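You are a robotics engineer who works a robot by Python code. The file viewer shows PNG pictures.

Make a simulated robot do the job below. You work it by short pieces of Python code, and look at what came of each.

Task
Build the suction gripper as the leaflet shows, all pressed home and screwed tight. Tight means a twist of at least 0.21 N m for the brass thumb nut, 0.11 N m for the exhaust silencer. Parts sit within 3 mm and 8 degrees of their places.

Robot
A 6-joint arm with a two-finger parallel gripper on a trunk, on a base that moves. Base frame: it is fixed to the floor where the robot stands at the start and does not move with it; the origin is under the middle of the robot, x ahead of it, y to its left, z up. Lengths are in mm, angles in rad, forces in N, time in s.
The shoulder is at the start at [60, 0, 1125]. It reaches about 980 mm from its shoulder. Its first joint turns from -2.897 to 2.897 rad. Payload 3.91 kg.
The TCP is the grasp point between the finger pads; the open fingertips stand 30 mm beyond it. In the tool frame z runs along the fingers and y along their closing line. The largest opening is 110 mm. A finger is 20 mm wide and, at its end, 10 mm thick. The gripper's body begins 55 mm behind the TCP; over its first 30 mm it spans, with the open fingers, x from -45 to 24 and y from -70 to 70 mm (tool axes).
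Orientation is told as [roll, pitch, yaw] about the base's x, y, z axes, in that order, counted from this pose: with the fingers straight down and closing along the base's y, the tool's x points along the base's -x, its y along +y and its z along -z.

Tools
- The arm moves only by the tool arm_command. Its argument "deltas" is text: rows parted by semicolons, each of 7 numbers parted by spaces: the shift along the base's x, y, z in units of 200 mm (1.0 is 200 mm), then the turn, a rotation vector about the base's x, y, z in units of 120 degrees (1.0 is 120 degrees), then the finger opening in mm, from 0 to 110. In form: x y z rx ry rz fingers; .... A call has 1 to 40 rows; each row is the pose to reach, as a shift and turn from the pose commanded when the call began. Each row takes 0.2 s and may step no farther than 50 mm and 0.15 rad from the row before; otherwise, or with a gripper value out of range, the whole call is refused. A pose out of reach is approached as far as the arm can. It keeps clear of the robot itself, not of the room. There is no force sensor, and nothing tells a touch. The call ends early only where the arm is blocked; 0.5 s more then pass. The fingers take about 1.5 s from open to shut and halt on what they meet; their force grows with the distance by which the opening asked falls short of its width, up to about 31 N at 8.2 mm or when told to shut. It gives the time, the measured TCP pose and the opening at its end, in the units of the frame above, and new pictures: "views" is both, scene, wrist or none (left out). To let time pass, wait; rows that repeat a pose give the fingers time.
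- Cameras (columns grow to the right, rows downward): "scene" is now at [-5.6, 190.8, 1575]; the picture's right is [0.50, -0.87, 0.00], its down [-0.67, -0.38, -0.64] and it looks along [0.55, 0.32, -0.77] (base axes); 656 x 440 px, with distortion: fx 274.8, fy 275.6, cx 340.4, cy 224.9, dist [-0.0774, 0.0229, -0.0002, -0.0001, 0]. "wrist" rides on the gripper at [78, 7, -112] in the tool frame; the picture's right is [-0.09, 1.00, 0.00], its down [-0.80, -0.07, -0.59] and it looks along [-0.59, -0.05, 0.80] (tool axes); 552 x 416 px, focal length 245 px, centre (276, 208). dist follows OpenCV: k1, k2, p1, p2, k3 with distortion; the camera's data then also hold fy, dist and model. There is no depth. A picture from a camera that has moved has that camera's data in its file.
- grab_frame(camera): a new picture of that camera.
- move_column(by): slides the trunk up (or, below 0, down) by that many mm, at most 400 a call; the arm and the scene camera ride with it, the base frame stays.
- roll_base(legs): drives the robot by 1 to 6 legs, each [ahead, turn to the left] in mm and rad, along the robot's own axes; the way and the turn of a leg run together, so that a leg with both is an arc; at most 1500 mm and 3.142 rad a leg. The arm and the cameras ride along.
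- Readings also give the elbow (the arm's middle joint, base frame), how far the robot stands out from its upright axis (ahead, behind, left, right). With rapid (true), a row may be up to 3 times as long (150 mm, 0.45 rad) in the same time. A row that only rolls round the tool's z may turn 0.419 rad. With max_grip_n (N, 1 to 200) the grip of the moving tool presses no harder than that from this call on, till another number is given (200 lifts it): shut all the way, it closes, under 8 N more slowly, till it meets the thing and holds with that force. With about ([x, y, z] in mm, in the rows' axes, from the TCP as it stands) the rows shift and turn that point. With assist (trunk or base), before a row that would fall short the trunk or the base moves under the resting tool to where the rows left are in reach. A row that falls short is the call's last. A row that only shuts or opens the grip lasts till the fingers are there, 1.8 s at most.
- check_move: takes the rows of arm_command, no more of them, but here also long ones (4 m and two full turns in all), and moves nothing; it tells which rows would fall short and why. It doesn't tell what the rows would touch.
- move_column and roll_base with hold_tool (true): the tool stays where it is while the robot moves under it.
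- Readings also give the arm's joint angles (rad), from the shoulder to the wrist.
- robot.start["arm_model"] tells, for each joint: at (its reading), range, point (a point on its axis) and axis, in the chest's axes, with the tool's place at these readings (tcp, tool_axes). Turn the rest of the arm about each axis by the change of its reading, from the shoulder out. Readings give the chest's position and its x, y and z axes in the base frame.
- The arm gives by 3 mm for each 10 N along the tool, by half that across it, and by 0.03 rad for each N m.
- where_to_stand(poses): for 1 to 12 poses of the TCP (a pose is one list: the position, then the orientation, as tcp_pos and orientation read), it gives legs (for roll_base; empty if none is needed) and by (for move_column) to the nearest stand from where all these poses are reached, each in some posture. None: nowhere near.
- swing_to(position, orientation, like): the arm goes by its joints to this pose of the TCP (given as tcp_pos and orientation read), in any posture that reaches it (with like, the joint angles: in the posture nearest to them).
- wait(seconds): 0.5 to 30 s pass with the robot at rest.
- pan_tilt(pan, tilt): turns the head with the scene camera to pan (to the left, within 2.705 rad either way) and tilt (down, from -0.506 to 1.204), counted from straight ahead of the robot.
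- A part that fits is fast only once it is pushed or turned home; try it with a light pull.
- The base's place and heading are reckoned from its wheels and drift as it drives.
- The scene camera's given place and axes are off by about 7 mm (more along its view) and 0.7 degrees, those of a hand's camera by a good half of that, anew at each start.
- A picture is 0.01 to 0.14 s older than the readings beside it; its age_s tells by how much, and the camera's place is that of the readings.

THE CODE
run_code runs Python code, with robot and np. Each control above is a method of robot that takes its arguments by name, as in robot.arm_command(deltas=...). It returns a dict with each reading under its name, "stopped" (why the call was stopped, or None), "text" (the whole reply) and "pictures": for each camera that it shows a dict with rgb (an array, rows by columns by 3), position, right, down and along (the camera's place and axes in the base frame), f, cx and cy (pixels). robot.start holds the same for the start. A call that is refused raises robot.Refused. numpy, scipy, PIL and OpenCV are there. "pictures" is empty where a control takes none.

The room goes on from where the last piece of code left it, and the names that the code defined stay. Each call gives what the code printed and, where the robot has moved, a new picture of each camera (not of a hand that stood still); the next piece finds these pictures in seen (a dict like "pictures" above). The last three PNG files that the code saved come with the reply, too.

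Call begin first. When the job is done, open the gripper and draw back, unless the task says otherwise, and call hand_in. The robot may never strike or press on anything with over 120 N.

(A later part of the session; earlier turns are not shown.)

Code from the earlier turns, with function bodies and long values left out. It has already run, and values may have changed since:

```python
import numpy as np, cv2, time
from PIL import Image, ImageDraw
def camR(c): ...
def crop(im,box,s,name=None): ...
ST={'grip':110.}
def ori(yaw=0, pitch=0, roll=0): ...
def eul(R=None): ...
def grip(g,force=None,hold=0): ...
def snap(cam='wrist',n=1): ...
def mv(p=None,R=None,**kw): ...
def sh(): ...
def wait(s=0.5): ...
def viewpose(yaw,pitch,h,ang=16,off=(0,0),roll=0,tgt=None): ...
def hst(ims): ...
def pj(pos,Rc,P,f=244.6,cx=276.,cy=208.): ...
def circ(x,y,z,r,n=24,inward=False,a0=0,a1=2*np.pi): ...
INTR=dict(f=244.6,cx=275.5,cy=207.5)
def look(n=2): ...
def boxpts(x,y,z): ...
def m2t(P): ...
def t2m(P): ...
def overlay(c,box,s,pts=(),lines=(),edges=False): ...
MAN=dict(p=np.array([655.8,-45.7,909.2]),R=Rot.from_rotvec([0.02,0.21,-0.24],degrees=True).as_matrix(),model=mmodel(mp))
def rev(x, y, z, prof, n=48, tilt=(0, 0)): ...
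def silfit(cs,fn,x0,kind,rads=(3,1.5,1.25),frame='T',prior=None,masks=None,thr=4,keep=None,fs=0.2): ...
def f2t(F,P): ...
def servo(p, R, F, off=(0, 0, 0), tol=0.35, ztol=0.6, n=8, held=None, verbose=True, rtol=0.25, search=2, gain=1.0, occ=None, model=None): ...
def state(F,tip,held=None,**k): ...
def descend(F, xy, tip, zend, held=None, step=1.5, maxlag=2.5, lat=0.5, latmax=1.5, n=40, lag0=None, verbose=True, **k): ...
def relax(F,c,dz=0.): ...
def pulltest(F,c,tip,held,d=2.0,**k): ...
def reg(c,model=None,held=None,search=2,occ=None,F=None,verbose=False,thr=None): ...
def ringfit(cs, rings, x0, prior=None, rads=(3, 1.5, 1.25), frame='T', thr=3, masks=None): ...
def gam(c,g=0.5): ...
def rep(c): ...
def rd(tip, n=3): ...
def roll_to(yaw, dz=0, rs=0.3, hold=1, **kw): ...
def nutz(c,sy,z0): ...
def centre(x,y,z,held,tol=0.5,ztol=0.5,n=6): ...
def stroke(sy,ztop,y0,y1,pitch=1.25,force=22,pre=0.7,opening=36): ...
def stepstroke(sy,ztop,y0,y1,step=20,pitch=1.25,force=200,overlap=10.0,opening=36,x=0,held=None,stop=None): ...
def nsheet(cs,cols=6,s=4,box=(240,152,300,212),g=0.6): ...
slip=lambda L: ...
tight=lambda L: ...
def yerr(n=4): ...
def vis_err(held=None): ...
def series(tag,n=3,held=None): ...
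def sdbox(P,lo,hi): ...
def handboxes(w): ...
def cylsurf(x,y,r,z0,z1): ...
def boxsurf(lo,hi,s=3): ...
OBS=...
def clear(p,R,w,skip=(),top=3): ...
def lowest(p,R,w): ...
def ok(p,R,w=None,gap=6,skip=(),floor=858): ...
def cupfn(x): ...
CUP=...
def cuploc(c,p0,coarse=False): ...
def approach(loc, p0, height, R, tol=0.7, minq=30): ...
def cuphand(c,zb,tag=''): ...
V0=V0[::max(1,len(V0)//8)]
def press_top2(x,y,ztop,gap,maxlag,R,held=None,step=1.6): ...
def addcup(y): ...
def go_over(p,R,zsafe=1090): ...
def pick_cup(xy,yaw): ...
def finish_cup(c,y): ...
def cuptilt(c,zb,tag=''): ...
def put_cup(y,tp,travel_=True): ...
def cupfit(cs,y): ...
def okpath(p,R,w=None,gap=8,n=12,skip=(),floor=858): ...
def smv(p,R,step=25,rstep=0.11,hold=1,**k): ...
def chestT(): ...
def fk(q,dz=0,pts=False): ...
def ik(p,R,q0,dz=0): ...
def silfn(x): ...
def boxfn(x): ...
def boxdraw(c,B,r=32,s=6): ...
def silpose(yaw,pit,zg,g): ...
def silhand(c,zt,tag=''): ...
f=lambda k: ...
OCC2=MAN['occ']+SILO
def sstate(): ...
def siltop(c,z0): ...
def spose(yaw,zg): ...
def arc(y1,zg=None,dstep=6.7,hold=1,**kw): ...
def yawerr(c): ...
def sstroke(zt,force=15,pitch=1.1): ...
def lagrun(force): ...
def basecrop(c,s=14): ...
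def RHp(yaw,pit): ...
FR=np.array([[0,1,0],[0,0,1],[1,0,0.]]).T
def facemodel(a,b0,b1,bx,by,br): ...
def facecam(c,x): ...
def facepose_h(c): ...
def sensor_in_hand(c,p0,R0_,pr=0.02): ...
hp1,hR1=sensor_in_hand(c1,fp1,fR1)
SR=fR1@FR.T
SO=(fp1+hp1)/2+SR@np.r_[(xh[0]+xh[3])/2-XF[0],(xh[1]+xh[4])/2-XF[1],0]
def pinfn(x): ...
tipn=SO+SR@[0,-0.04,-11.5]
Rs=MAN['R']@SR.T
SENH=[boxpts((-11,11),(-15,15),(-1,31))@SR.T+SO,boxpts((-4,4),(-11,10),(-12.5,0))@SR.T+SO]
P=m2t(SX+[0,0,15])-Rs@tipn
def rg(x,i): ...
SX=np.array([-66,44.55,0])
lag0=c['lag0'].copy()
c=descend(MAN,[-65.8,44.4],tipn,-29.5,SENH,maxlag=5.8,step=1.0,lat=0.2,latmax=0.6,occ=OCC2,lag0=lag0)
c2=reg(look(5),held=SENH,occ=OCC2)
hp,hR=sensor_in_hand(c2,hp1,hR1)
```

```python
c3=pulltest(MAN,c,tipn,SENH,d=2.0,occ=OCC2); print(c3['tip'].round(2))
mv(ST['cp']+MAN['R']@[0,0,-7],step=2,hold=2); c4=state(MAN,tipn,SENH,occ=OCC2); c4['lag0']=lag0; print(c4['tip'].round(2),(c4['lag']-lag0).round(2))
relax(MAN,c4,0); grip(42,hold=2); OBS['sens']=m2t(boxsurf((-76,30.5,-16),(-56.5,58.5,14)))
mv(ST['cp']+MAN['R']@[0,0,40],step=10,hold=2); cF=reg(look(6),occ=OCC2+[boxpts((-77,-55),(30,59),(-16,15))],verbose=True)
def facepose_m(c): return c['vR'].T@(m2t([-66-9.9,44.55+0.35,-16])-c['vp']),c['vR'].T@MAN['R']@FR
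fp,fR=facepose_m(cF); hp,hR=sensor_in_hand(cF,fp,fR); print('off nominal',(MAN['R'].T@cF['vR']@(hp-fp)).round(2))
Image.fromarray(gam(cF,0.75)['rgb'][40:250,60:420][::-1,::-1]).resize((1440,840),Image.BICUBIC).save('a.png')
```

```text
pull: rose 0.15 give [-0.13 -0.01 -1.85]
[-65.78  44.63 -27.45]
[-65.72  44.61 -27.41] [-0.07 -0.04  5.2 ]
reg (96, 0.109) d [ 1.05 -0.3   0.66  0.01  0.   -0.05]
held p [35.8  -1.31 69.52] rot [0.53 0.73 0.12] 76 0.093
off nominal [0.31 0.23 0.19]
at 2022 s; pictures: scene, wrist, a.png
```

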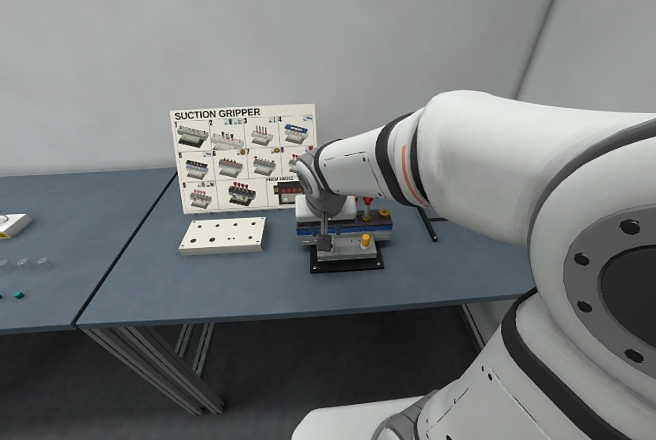

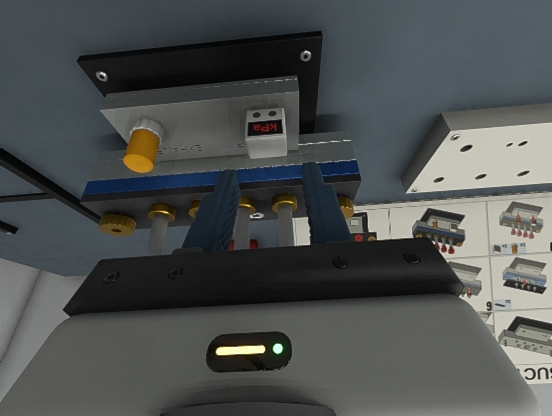

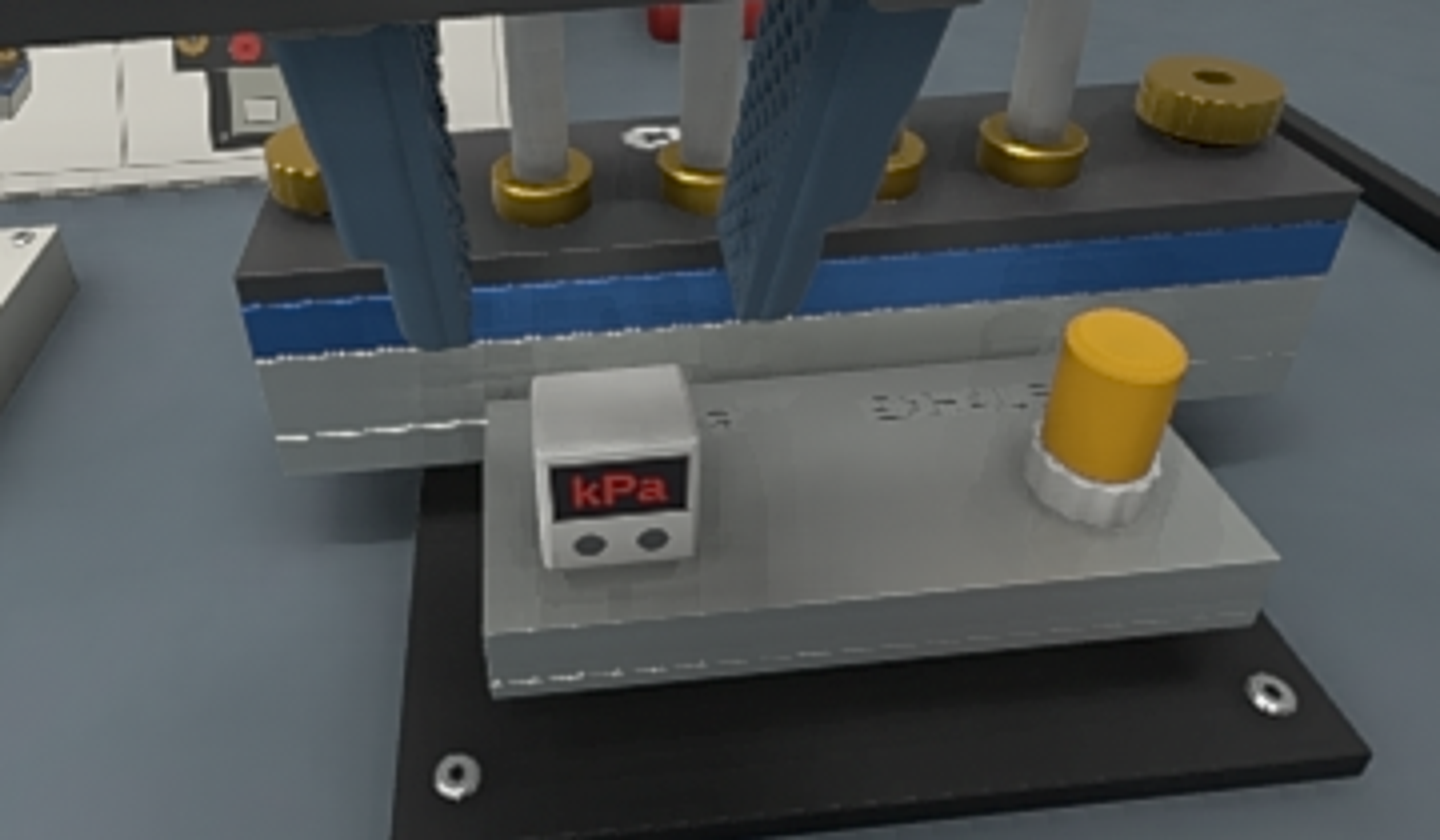

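```python
smv(ST['cp']+[-15,0,75],ST['cR'],hold=0); grip(110)
P=viewpose(0,32,255,20,tgt=m2t([-25,0,45])); print(P[0].round(0),clear(*P,110),ik(*P,ST['q'])[0].round(2))
smv(*P,hold=2); F1=look(6)
OCC3=OCC2+[boxpts((-77,-55),(30,59),(-16,15))]; F1=reg(F1,occ=OCC3,search=4,verbose=True)
P=viewpose(0,-8,250,16,tgt=m2t([-25,0,45])); P=(P[0]+[0,0,max(0,1075-P[0][2])],P[1]); print(P[0].round(0)); smv(ST['cp']+[0,0,45],ST['cR'],hold=0); smv(*P,hold=2); F2=reg(look(6),occ=OCC3,search=4,verbose=True)
for y in (54,18,-18,-54):
    fn=lambda x:[f2t(MAN,p) for p in rev(x[0],x[1],x[2],CUP,tilt=(x[3],x[4]))]
    x,q=silfit([F1,F2],fn,[-10.2,y+0.2,72.1,0,0],'red',rads=(2.5,1.5),prior=[2,2,2,0.2,0.2],thr=3); print(y,x[:3].round(2),np.degrees(x[3:]).round(1),q)
Image.fromarray(gam(F1,0.8)['rgb'][30:250,90:450][::-1,::-1]).resize((1440,880),Image.BICUBIC).save('a.png')
Image.fromarray(gam(F2,0.8)['rgb'][20:240,90:450][::-1,::-1]).resize((1440,880),Image.BICUBIC).save('b.png')
```

```text
[ 556.  -53. 1060.] [(60.0, 'cup54', 'tipL'), (60.2, 'cup-54', 'tipR'), (65.8, 'cup18', 'tipL')] [-0.27 -0.35  0.    2.19 -0.21  0.77  0.39]
reg (97, 0.118) d [ 1.23 -0.65  0.14  0.02  0.   -0.04]
[ 658.  -53. 1083.]
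reg (108, 0.111) d [ 0.08  0.16 -0.03  0.    0.   -0.  ]
54 [-10.7   54.48  71.98] [ 1.  -0.8] (121, 0.15)
18 [-9.65 18.54 71.87] [-1.9 -0.7] (146, 0.148)
-18 [-10.11 -17.91  72.07] [-0.4 -0.4] (138, 0.162)
-54 [ -9.79 -54.06  72.14] [-1.  1.] (147, 0.167)
at 2029 s; pictures: scene, wrist, a.png, b.png
```

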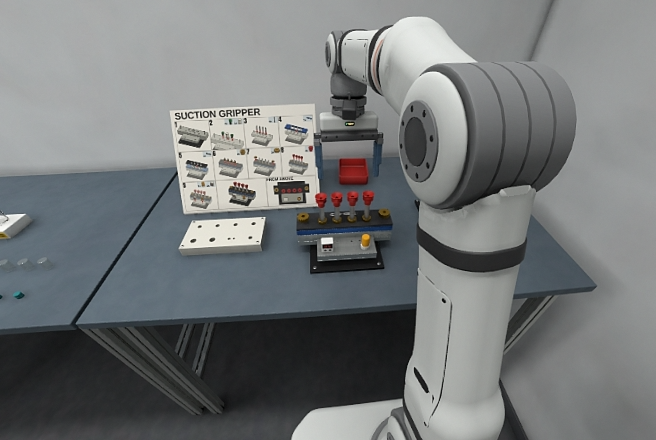

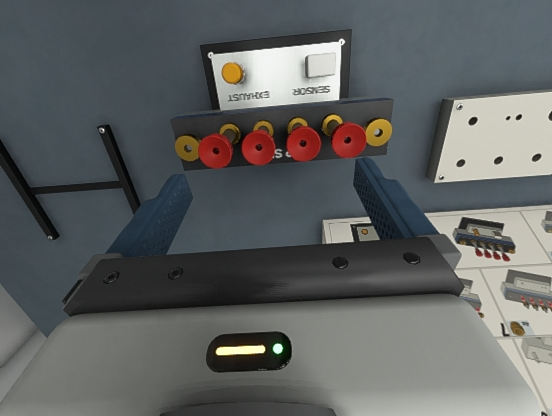

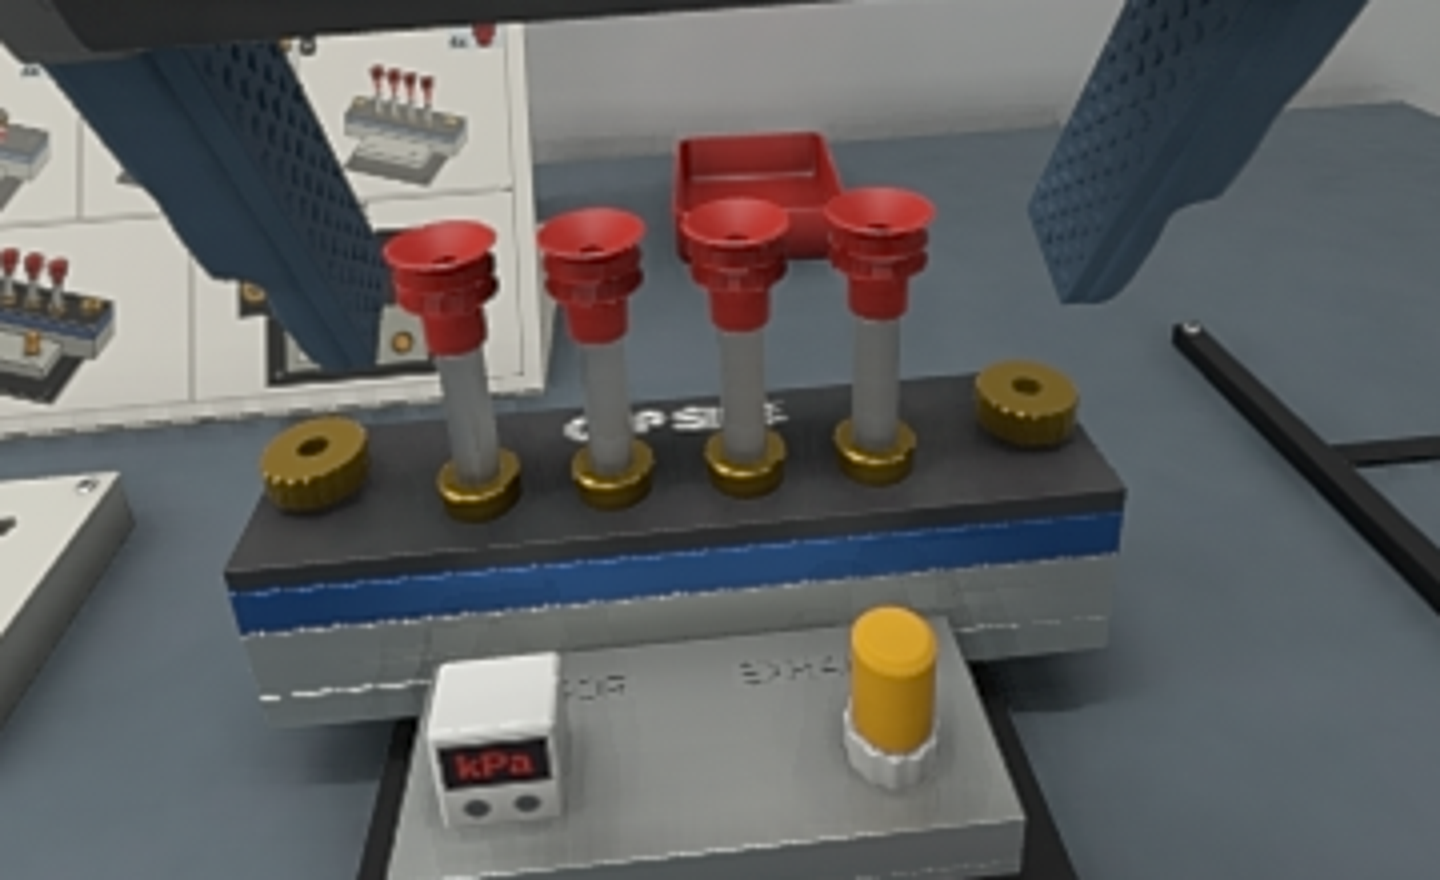

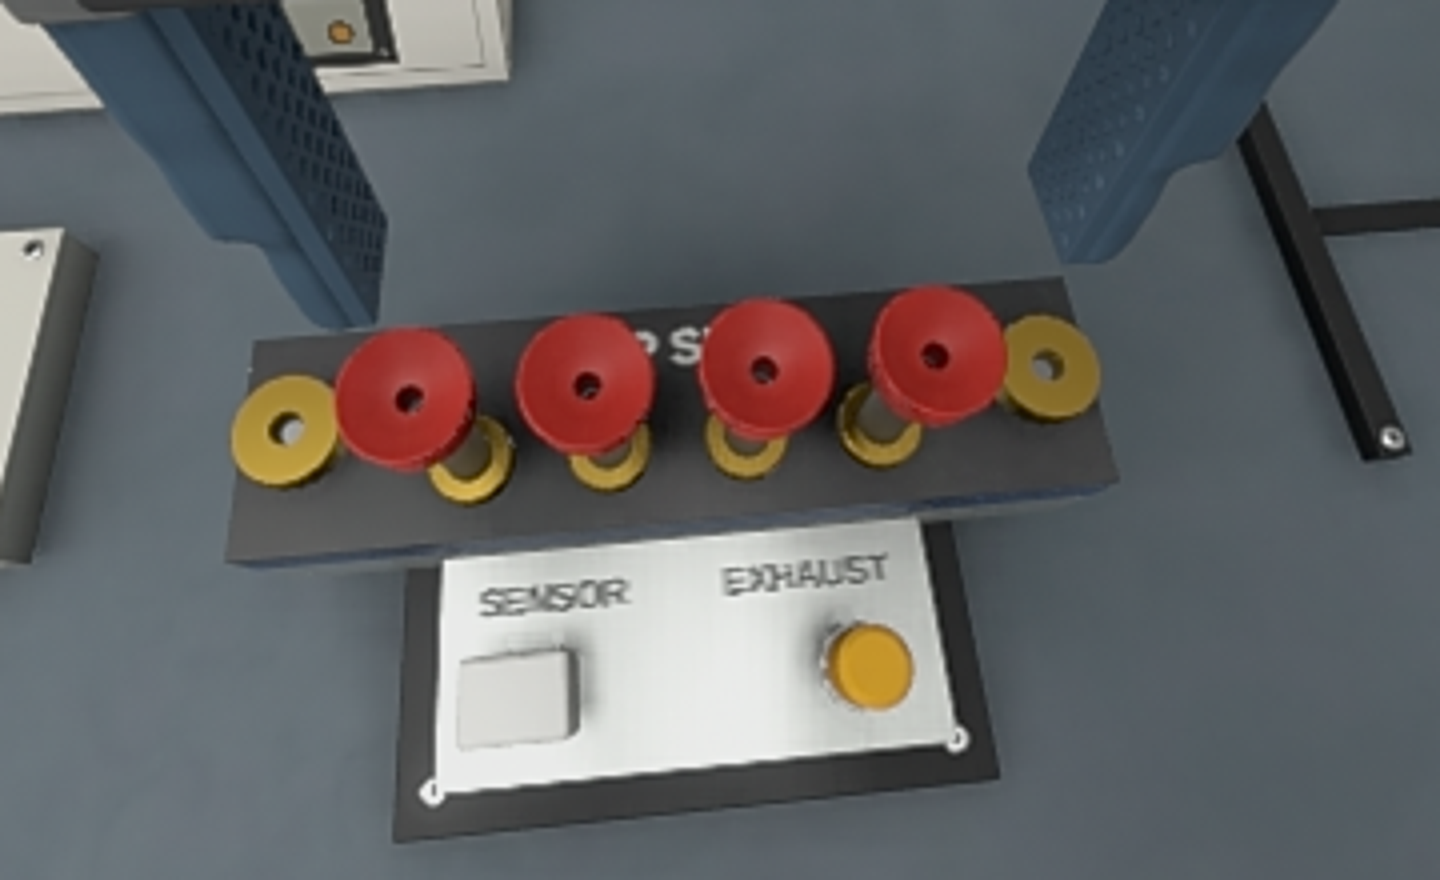

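```python
k=[k for k in V0 if t2m(k['vp'])[1]>90][0]
ims=[]
for y in (54,18):
    u=pj(k['position'],camR(k),m2t([-10.2,y+0.2,75]),**INTR).round().astype(int)
    ims.append(overlay(gam(k,0.8),(u[0]-24,u[1]-24,u[0]+24,u[1]+24),14,pts=[m2t(circ(-10.2,y+0.2,72,3.6,24)[0]),m2t(circ(-10.2,y+0.2,71.3,5.6,32)[0]),m2t(circ(-10.2,y+0.2,82.45,1.7,12)[0])]))
hst(ims).save('a.png')
smv(np.array([610,-53,1130.]),ori(0),hold=0); smv(np.array([500,-200,1150.]),ori(0),hold=1); wait(3); sh()
sc=snap('scene',4); crop(sc,(160,90,440,290),5).save('b.png')
```

```text
t 2034.9 p [ 501.6 -198.9 1150.1] ypr [ 0.03  0.06 -0.11] w 109.5 err [ 1.58  1.06  0.08 -0.11 -0.06  0.03]
at 2035 s; pictures: scene, wrist, a.png, b.png
```

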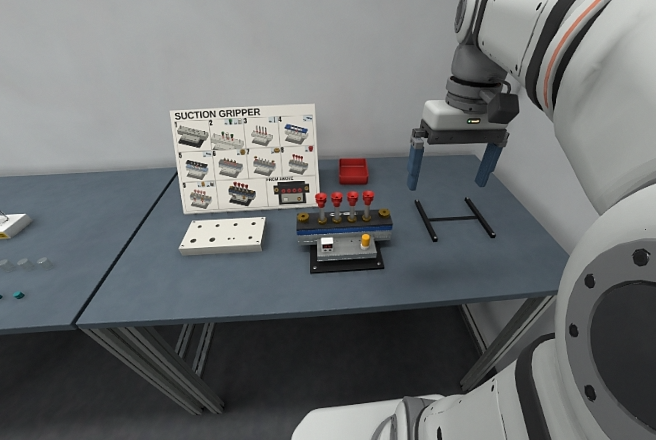

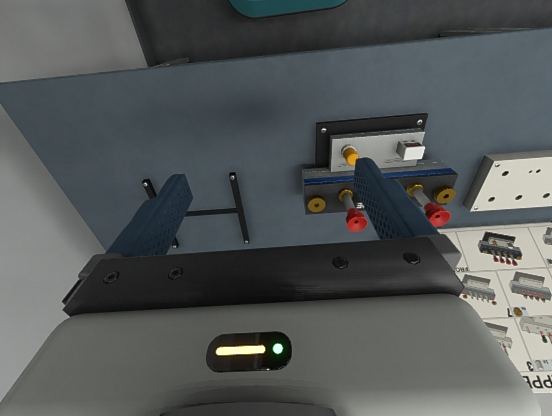

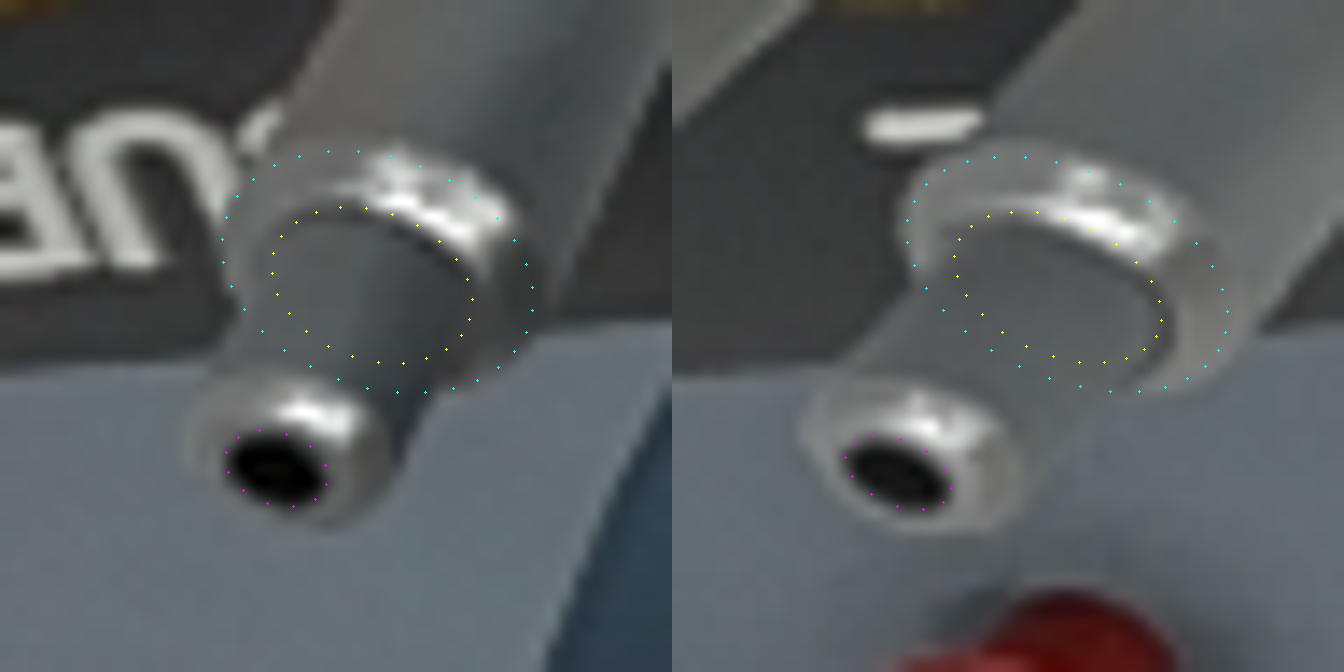

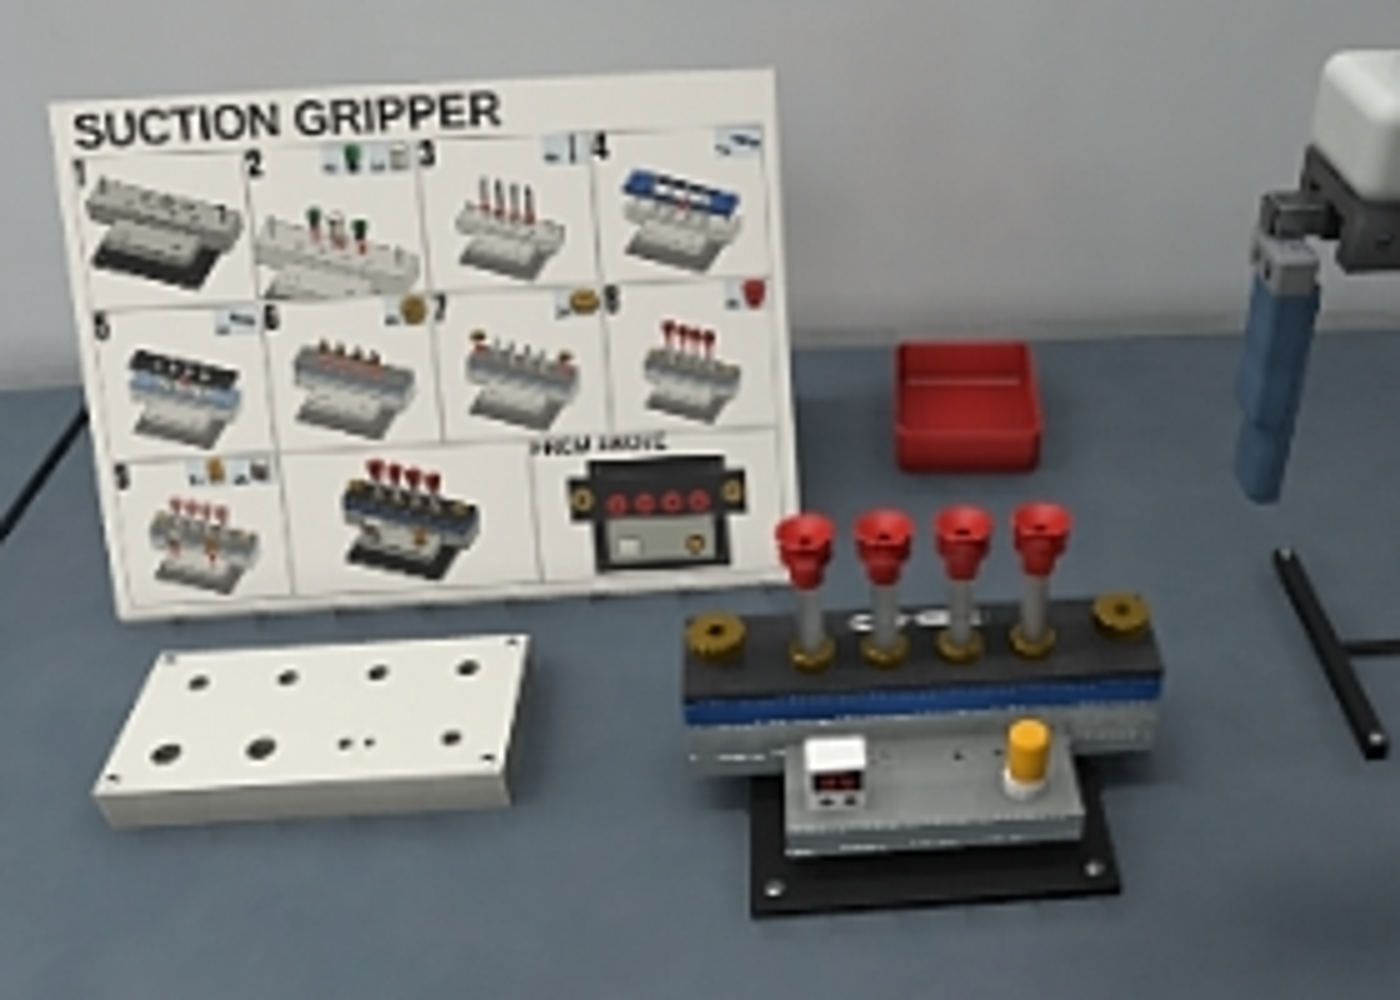

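Request:
hand_in()

```text
Handed in.
```

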